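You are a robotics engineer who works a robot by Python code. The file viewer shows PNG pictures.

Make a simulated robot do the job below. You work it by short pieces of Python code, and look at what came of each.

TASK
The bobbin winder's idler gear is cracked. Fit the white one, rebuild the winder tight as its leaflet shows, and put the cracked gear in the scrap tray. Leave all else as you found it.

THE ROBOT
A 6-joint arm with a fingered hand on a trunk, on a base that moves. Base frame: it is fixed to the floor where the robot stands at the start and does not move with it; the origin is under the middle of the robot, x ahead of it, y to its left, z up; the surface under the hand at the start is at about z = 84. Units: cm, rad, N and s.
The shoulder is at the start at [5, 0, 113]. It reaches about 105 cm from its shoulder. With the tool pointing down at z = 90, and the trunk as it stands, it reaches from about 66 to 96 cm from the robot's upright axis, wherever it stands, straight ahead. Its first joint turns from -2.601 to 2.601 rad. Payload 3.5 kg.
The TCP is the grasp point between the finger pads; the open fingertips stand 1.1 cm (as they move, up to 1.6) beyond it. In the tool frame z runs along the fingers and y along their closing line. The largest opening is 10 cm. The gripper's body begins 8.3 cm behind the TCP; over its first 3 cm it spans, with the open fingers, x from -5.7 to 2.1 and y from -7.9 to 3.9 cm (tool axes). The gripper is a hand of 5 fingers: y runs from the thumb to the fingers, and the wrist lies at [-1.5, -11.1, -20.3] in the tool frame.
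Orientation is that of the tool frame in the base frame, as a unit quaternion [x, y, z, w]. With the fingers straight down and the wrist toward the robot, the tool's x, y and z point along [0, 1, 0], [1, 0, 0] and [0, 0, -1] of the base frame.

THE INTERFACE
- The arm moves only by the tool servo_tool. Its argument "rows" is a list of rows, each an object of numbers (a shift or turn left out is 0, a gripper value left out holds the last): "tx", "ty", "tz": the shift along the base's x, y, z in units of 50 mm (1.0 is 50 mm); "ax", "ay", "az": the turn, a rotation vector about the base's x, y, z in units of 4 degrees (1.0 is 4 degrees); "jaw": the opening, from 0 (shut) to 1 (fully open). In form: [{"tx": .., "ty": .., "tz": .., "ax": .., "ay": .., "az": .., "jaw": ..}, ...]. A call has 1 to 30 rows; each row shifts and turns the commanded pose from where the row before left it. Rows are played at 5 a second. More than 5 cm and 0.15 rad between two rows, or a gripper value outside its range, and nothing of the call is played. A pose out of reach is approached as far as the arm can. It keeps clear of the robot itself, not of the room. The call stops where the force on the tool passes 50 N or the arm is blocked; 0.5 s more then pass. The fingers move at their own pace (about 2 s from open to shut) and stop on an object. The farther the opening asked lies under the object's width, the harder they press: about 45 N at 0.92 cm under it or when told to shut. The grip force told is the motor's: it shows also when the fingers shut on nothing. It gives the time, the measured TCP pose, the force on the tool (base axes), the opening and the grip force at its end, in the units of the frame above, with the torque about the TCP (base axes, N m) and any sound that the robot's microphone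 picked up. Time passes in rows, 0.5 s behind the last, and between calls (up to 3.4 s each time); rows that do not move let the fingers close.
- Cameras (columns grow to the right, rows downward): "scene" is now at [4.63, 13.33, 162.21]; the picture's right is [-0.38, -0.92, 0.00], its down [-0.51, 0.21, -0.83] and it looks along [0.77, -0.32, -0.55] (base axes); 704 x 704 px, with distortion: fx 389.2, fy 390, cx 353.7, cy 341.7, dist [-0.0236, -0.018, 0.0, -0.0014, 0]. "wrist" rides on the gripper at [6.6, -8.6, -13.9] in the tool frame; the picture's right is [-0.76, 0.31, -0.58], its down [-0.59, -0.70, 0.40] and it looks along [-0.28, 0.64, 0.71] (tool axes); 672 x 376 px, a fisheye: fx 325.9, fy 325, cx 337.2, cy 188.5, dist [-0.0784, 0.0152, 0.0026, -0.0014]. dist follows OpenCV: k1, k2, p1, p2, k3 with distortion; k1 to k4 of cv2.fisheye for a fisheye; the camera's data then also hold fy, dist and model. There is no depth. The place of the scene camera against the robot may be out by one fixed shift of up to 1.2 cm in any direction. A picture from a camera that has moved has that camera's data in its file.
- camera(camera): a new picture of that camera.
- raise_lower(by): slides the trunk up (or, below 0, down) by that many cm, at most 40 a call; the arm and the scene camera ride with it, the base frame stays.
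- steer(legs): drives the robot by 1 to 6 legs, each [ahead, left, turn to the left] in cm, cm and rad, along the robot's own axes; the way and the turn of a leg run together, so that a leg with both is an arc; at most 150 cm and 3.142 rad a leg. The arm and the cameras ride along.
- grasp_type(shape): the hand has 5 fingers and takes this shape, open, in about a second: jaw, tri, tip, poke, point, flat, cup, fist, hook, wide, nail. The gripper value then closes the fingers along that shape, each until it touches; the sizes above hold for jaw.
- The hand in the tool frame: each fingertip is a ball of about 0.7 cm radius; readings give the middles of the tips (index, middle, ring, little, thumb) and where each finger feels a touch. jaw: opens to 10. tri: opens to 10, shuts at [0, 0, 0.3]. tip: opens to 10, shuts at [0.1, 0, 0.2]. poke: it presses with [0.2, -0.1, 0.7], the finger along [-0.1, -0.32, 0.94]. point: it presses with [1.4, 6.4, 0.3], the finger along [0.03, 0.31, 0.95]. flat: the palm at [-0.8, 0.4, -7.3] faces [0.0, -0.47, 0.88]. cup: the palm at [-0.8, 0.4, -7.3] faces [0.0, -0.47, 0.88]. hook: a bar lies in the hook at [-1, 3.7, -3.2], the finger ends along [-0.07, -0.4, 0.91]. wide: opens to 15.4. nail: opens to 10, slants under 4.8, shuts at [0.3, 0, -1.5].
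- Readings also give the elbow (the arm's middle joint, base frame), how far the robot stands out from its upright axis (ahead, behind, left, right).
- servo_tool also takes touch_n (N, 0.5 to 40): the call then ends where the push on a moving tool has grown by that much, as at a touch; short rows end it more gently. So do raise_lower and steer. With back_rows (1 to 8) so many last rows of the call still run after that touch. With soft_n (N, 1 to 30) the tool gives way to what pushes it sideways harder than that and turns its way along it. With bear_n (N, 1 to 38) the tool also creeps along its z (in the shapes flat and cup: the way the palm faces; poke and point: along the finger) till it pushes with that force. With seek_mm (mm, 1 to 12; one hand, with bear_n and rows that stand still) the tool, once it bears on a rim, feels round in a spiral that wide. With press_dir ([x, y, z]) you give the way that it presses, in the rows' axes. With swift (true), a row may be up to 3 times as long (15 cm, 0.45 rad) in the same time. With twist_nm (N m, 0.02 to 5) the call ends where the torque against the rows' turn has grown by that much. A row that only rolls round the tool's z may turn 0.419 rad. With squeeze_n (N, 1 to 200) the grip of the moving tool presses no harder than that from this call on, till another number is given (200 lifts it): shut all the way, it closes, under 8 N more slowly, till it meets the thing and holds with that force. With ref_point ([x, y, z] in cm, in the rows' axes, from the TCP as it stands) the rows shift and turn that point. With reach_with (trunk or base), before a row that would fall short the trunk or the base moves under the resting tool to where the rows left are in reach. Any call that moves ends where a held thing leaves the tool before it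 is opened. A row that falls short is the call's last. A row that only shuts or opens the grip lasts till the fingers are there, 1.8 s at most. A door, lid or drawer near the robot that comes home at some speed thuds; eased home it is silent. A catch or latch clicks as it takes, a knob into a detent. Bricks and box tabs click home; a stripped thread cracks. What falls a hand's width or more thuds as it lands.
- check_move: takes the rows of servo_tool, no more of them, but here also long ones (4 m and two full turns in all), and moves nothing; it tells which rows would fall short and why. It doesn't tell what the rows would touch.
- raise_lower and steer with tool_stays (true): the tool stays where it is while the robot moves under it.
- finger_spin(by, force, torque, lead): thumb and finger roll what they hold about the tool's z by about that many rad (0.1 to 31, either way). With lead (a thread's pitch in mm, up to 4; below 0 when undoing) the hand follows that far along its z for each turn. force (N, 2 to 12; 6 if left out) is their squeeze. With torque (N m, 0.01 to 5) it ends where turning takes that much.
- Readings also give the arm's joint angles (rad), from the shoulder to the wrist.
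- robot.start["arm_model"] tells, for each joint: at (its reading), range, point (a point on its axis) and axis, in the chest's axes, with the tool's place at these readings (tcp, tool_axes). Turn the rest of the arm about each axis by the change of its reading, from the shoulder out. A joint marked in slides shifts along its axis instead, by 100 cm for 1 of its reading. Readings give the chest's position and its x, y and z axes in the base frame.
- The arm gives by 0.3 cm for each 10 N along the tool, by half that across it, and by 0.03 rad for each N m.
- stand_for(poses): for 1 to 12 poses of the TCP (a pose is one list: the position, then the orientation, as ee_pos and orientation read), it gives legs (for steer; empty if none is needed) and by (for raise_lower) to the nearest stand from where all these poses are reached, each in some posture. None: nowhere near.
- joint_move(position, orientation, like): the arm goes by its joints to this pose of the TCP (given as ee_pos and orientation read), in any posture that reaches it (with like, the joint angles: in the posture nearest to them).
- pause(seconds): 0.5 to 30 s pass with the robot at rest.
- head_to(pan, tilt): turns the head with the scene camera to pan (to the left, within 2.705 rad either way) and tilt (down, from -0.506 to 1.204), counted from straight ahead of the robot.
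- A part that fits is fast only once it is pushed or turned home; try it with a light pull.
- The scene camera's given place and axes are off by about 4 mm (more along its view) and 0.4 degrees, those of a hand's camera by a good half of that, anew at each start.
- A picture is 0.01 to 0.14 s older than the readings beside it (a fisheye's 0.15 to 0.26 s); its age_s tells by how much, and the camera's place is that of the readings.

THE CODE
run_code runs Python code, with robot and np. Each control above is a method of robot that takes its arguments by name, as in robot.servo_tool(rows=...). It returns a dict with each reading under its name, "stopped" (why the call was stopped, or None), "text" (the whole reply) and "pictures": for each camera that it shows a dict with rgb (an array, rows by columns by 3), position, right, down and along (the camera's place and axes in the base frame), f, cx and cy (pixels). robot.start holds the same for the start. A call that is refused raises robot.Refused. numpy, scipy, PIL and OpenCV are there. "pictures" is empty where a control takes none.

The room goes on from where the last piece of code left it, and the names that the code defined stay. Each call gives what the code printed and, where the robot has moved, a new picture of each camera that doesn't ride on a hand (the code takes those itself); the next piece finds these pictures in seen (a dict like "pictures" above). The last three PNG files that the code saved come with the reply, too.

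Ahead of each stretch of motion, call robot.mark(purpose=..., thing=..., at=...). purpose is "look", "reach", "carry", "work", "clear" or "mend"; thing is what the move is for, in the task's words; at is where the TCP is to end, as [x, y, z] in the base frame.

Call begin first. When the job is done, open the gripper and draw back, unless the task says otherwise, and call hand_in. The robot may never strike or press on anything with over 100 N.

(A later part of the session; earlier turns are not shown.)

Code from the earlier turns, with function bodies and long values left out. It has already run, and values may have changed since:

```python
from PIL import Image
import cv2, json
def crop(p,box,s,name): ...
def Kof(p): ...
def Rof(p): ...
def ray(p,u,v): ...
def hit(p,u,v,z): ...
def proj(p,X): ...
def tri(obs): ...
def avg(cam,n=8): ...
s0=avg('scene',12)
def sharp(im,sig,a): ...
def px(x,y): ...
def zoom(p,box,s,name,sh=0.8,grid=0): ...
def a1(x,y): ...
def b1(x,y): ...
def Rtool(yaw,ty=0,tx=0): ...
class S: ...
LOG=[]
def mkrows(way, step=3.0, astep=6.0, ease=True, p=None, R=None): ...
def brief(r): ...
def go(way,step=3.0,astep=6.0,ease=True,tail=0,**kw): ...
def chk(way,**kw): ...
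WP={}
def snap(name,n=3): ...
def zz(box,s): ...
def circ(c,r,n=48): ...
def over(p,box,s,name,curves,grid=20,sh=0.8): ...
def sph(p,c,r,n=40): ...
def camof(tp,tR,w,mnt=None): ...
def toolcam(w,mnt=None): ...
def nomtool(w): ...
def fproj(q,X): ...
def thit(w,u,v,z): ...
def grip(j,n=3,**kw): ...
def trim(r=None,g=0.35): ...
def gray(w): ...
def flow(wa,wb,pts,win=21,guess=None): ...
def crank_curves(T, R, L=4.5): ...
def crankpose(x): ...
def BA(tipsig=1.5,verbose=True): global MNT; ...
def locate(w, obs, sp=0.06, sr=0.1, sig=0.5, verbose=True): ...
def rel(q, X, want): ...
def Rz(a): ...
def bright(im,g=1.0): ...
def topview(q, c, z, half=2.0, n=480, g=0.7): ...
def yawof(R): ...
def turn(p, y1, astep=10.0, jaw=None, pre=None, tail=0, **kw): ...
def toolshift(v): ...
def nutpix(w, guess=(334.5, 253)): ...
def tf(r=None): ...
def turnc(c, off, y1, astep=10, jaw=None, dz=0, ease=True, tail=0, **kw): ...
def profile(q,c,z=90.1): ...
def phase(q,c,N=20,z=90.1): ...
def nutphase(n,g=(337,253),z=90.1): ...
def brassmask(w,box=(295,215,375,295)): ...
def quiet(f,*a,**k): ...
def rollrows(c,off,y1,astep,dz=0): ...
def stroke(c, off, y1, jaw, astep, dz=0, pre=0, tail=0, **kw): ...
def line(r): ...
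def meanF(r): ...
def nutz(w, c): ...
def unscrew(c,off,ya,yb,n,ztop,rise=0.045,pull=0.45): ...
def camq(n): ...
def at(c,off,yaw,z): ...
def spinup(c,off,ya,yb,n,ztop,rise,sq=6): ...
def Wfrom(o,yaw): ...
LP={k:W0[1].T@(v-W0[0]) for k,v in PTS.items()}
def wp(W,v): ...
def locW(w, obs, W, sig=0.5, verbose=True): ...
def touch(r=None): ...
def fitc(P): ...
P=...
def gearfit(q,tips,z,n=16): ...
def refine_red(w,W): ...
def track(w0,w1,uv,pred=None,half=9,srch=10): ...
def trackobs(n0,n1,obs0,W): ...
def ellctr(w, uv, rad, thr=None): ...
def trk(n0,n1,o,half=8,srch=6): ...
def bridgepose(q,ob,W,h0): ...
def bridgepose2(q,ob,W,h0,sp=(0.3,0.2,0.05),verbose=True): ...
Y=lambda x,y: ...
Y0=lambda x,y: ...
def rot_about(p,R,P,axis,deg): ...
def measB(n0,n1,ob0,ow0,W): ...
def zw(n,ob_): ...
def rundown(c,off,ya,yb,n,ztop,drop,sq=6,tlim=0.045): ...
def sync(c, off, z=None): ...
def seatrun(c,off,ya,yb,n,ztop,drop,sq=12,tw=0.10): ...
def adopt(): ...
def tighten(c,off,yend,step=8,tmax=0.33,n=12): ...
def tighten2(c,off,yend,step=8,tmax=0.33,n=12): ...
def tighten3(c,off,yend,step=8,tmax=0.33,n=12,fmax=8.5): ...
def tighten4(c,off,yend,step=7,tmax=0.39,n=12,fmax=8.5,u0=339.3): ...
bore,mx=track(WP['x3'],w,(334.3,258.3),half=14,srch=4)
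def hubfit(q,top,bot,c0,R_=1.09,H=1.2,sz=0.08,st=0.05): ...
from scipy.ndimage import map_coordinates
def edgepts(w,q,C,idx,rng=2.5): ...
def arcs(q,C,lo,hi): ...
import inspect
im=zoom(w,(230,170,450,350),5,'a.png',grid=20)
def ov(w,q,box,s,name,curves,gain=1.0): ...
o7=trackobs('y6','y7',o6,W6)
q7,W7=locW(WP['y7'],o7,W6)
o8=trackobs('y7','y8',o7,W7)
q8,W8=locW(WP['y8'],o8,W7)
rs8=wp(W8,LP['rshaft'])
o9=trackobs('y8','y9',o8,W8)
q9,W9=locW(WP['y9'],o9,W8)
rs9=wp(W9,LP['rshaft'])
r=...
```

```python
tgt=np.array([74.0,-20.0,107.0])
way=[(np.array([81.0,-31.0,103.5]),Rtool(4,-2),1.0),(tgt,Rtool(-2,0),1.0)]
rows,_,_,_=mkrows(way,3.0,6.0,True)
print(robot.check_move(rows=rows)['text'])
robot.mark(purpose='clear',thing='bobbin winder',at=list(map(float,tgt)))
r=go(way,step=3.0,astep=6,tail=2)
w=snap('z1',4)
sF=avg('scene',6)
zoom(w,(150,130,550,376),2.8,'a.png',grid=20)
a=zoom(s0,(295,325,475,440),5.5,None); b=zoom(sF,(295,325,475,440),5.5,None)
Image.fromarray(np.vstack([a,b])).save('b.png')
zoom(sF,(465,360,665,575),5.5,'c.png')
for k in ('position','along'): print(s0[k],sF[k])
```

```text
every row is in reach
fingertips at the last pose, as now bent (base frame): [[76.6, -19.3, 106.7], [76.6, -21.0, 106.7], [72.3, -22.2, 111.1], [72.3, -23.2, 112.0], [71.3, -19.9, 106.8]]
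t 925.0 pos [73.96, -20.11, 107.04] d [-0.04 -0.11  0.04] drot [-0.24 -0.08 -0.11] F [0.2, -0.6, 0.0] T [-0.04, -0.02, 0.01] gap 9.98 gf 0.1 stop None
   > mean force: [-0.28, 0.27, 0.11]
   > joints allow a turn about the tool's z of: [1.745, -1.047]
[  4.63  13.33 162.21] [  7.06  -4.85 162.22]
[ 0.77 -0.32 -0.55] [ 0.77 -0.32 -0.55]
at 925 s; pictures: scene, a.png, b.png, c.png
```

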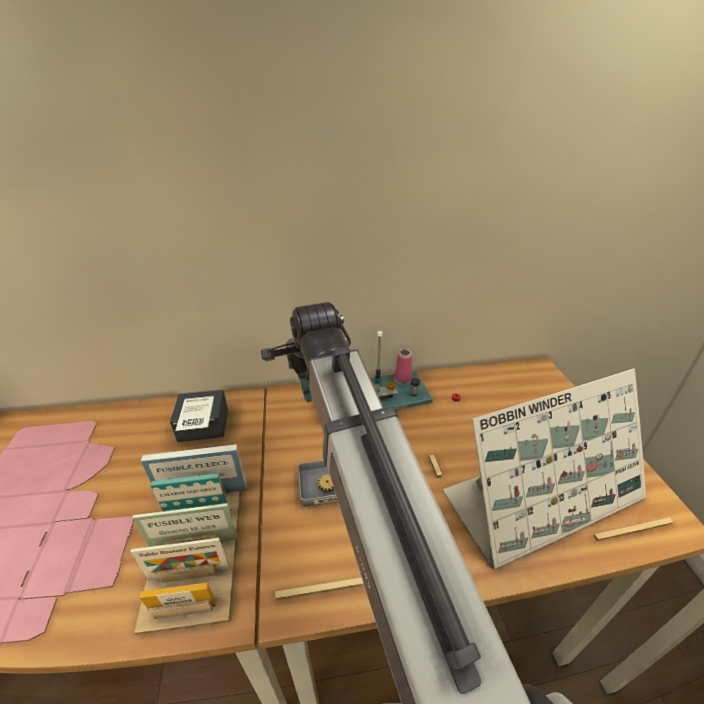

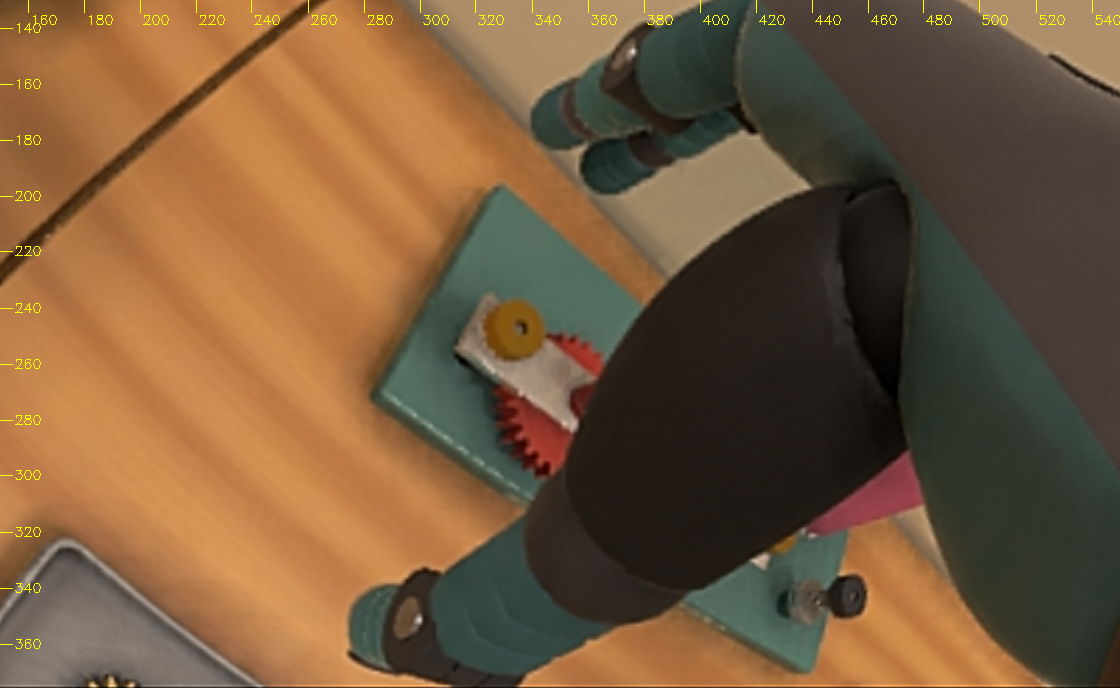

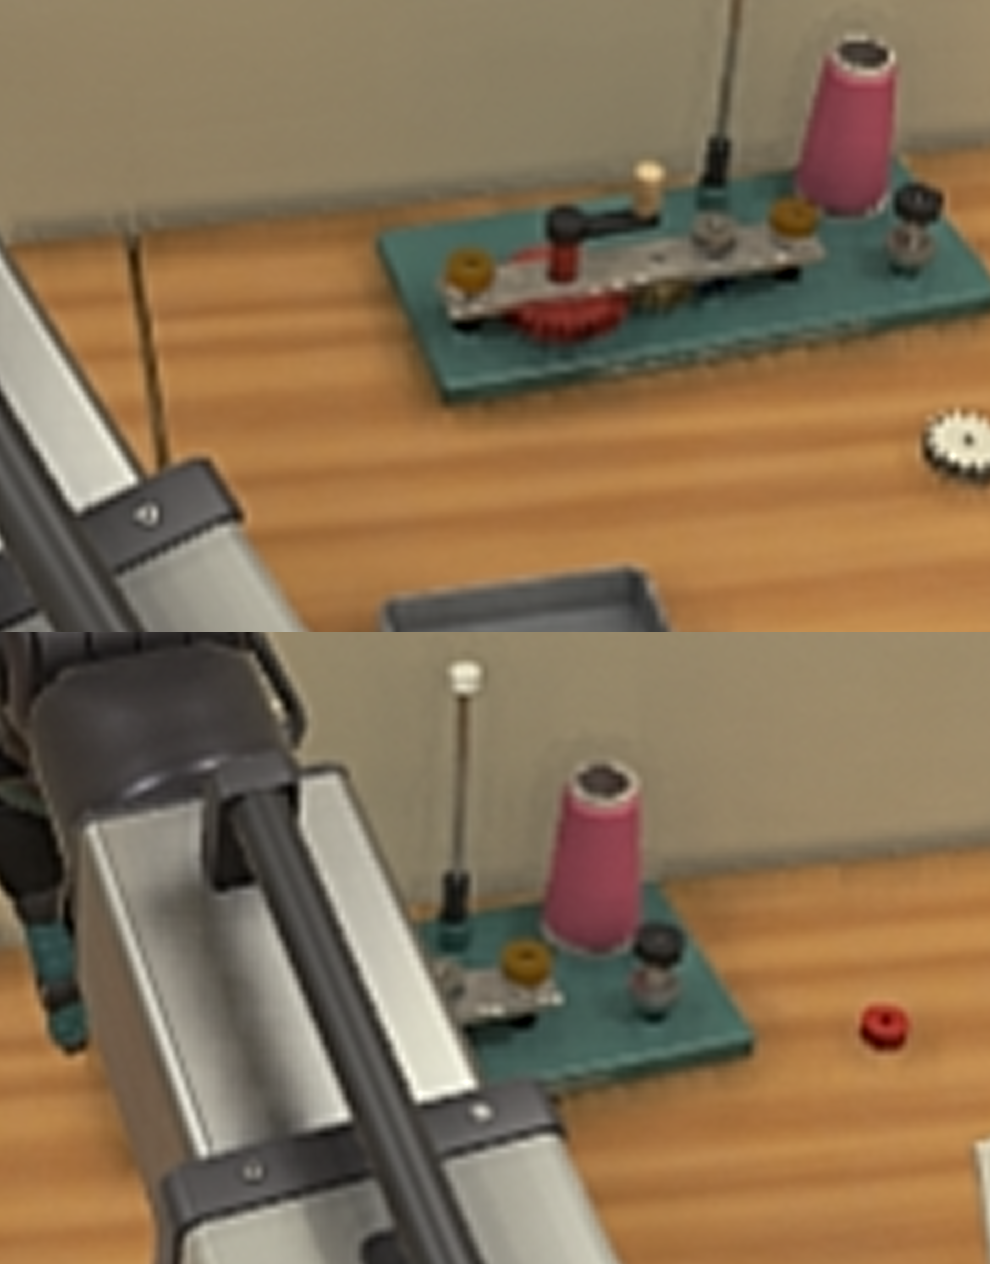

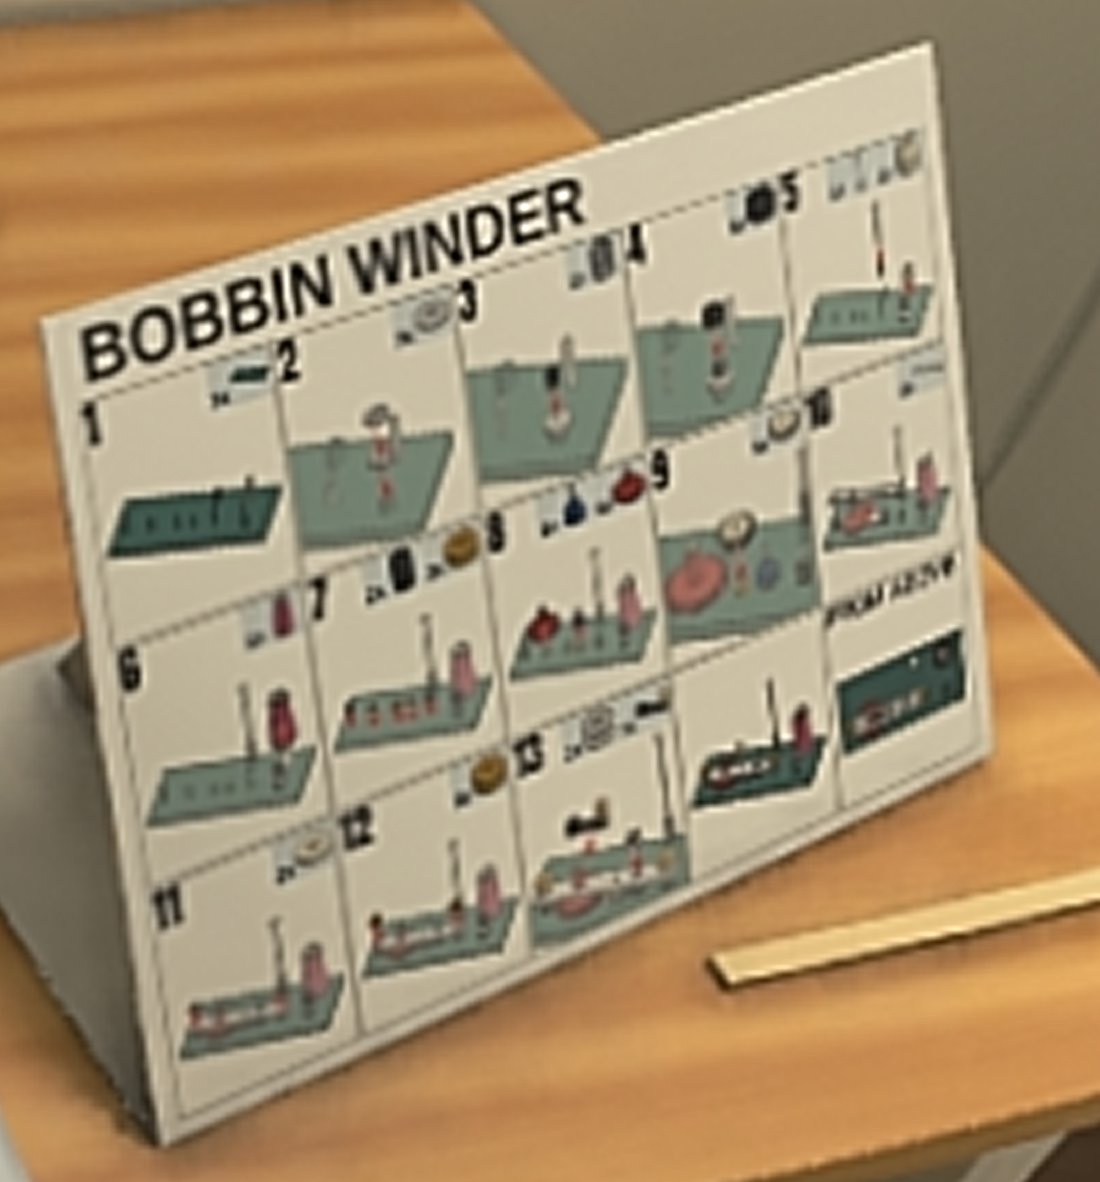

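```python
obsZ={'stud':(214.8,218.2),'hole':(292.3,318.0),'spin':(327.0,341.5),'studR':(357.5,368.3),'BL':(247.0,158.5)}
qz,Wz=locW(WP['z0'],obsZ,W9)
rsz=wp(Wz,LP['rshaft'])
ov(WP['z0'],qz,(232,240,312,310),12,'a.png',[circ([*rsz[:2],92.21],1.09),circ([*rsz[:2],91.05],1.09),circ([*rsz[:2],88.32],0.78)],gain=1.8)
# things on the table: start picture warped through the table plane onto the present one
H,Wd=704,704
uu,vv=np.meshgrid(np.arange(0,704,1.0),np.arange(330,660,1.0))
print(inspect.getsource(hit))
P=np.array([[hit(sF,(u,v),84.3) for u in range(0,705,16)] for v in range(330,667,16)])
UV=proj(s0,P.reshape(-1,3)).reshape(P.shape[0],P.shape[1],2)
mx=map_coordinates(UV[...,0],[(vv-330)/16,uu/16],order=1).astype(np.float32);my=map_coordinates(UV[...,1],[(vv-330)/16,uu/16],order=1).astype(np.float32)
wa=cv2.remap(s0.get('rgbf',s0['rgb']).astype(np.float32),mx,my,cv2.INTER_CUBIC)
im=np.vstack([wa,sF['rgbf'][330:660]]);im=cv2.resize(np.clip(im,0,255).astype(np.uint8),None,fx=1.8,fy=1.8,interpolation=cv2.INTER_CUBIC)
Image.fromarray(im).save('b.png')
```

```text
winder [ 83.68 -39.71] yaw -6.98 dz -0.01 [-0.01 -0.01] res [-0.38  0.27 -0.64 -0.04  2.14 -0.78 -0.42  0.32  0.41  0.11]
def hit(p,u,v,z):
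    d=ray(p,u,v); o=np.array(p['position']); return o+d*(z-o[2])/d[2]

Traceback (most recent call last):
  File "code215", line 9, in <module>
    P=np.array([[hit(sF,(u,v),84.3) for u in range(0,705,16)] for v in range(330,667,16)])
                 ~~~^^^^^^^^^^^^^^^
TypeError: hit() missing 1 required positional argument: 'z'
at 925 s; pictures: a.png
```

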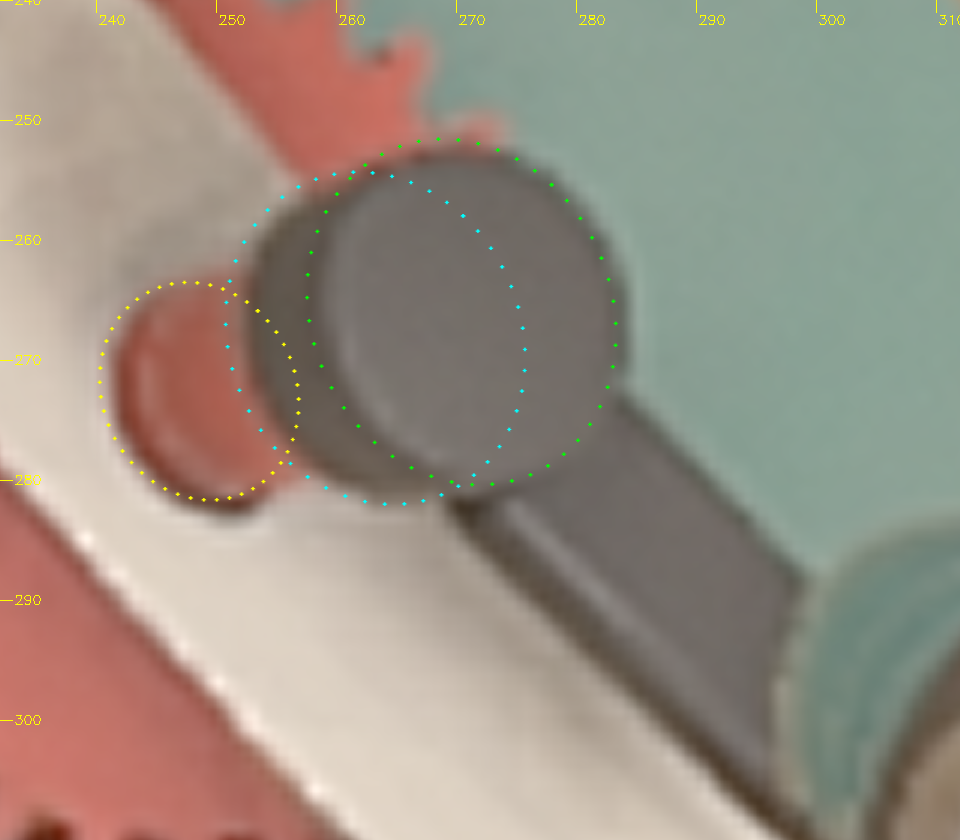

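```python
P=np.array([[hit(sF,u,v,84.3) for u in range(0,705,16)] for v in range(330,667,16)])
UV=proj(s0,P.reshape(-1,3)).reshape(P.shape[0],P.shape[1],2)
mx=map_coordinates(UV[...,0],[(vv-330)/16,uu/16],order=1).astype(np.float32);my=map_coordinates(UV[...,1],[(vv-330)/16,uu/16],order=1).astype(np.float32)
wa=cv2.remap(s0.get('rgbf',s0['rgb']).astype(np.float32),mx,my,cv2.INTER_CUBIC)
im=np.vstack([wa,sF['rgbf'][330:660]]);im=cv2.resize(np.clip(im,0,255).astype(np.uint8),None,fx=1.8,fy=1.8,interpolation=cv2.INTER_CUBIC)
Image.fromarray(im).save('b.png')
zoom(WP['z0'],(250,290,380,376),8,'a.png',grid=20)
```

```text
at 925 s; pictures: b.png, a.png
```

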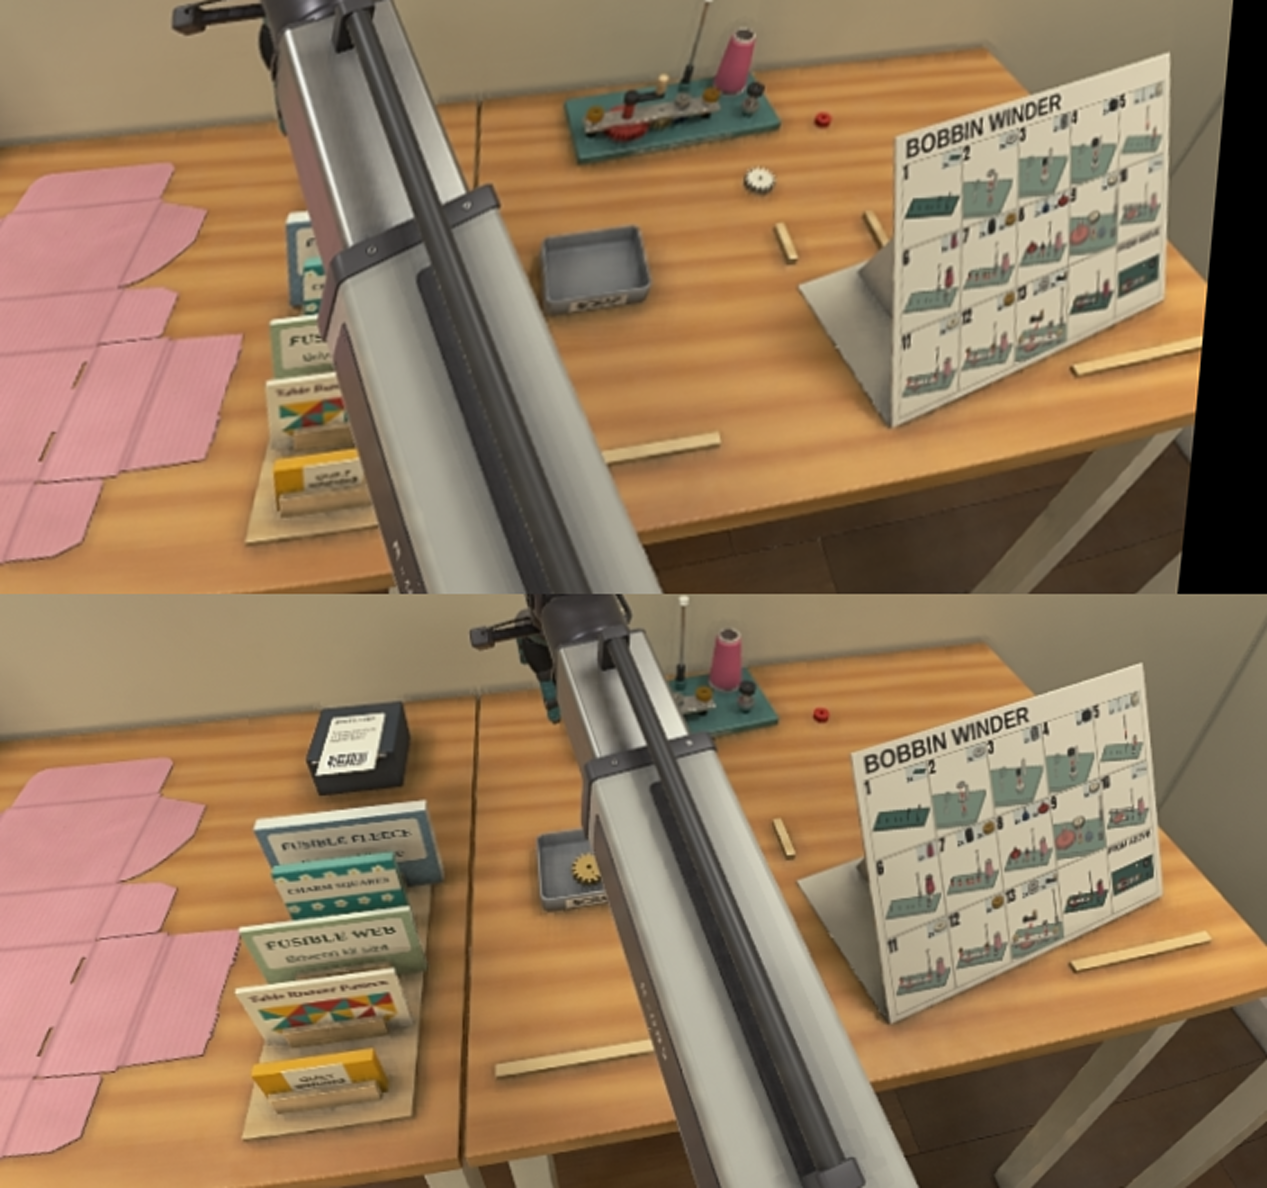

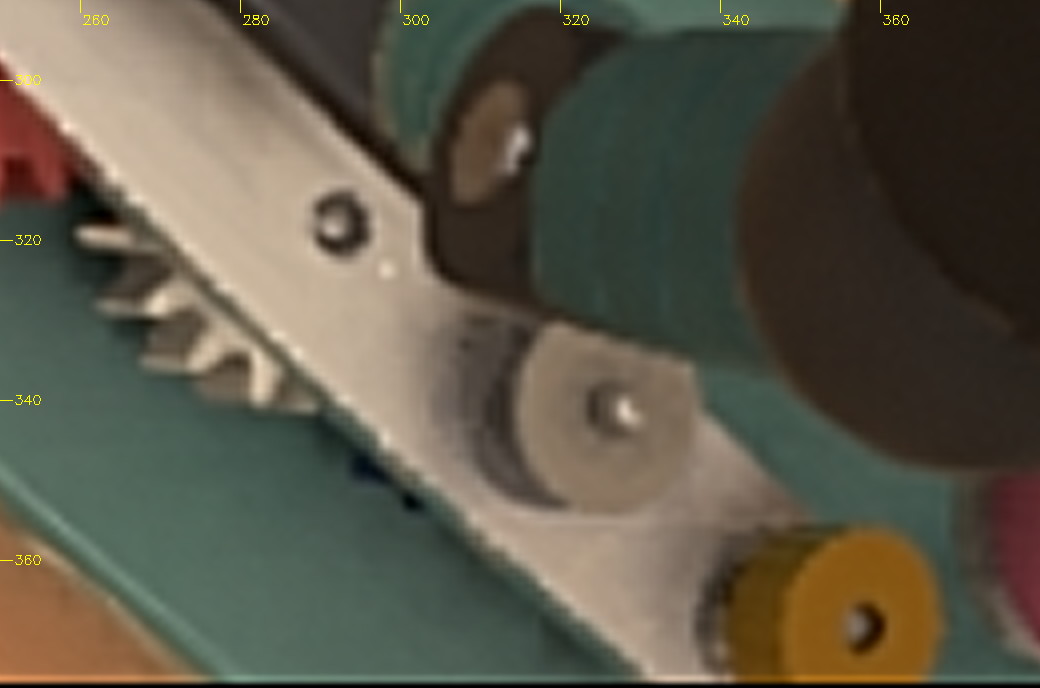

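Request:
hand_in()

```text
Handed in.
```

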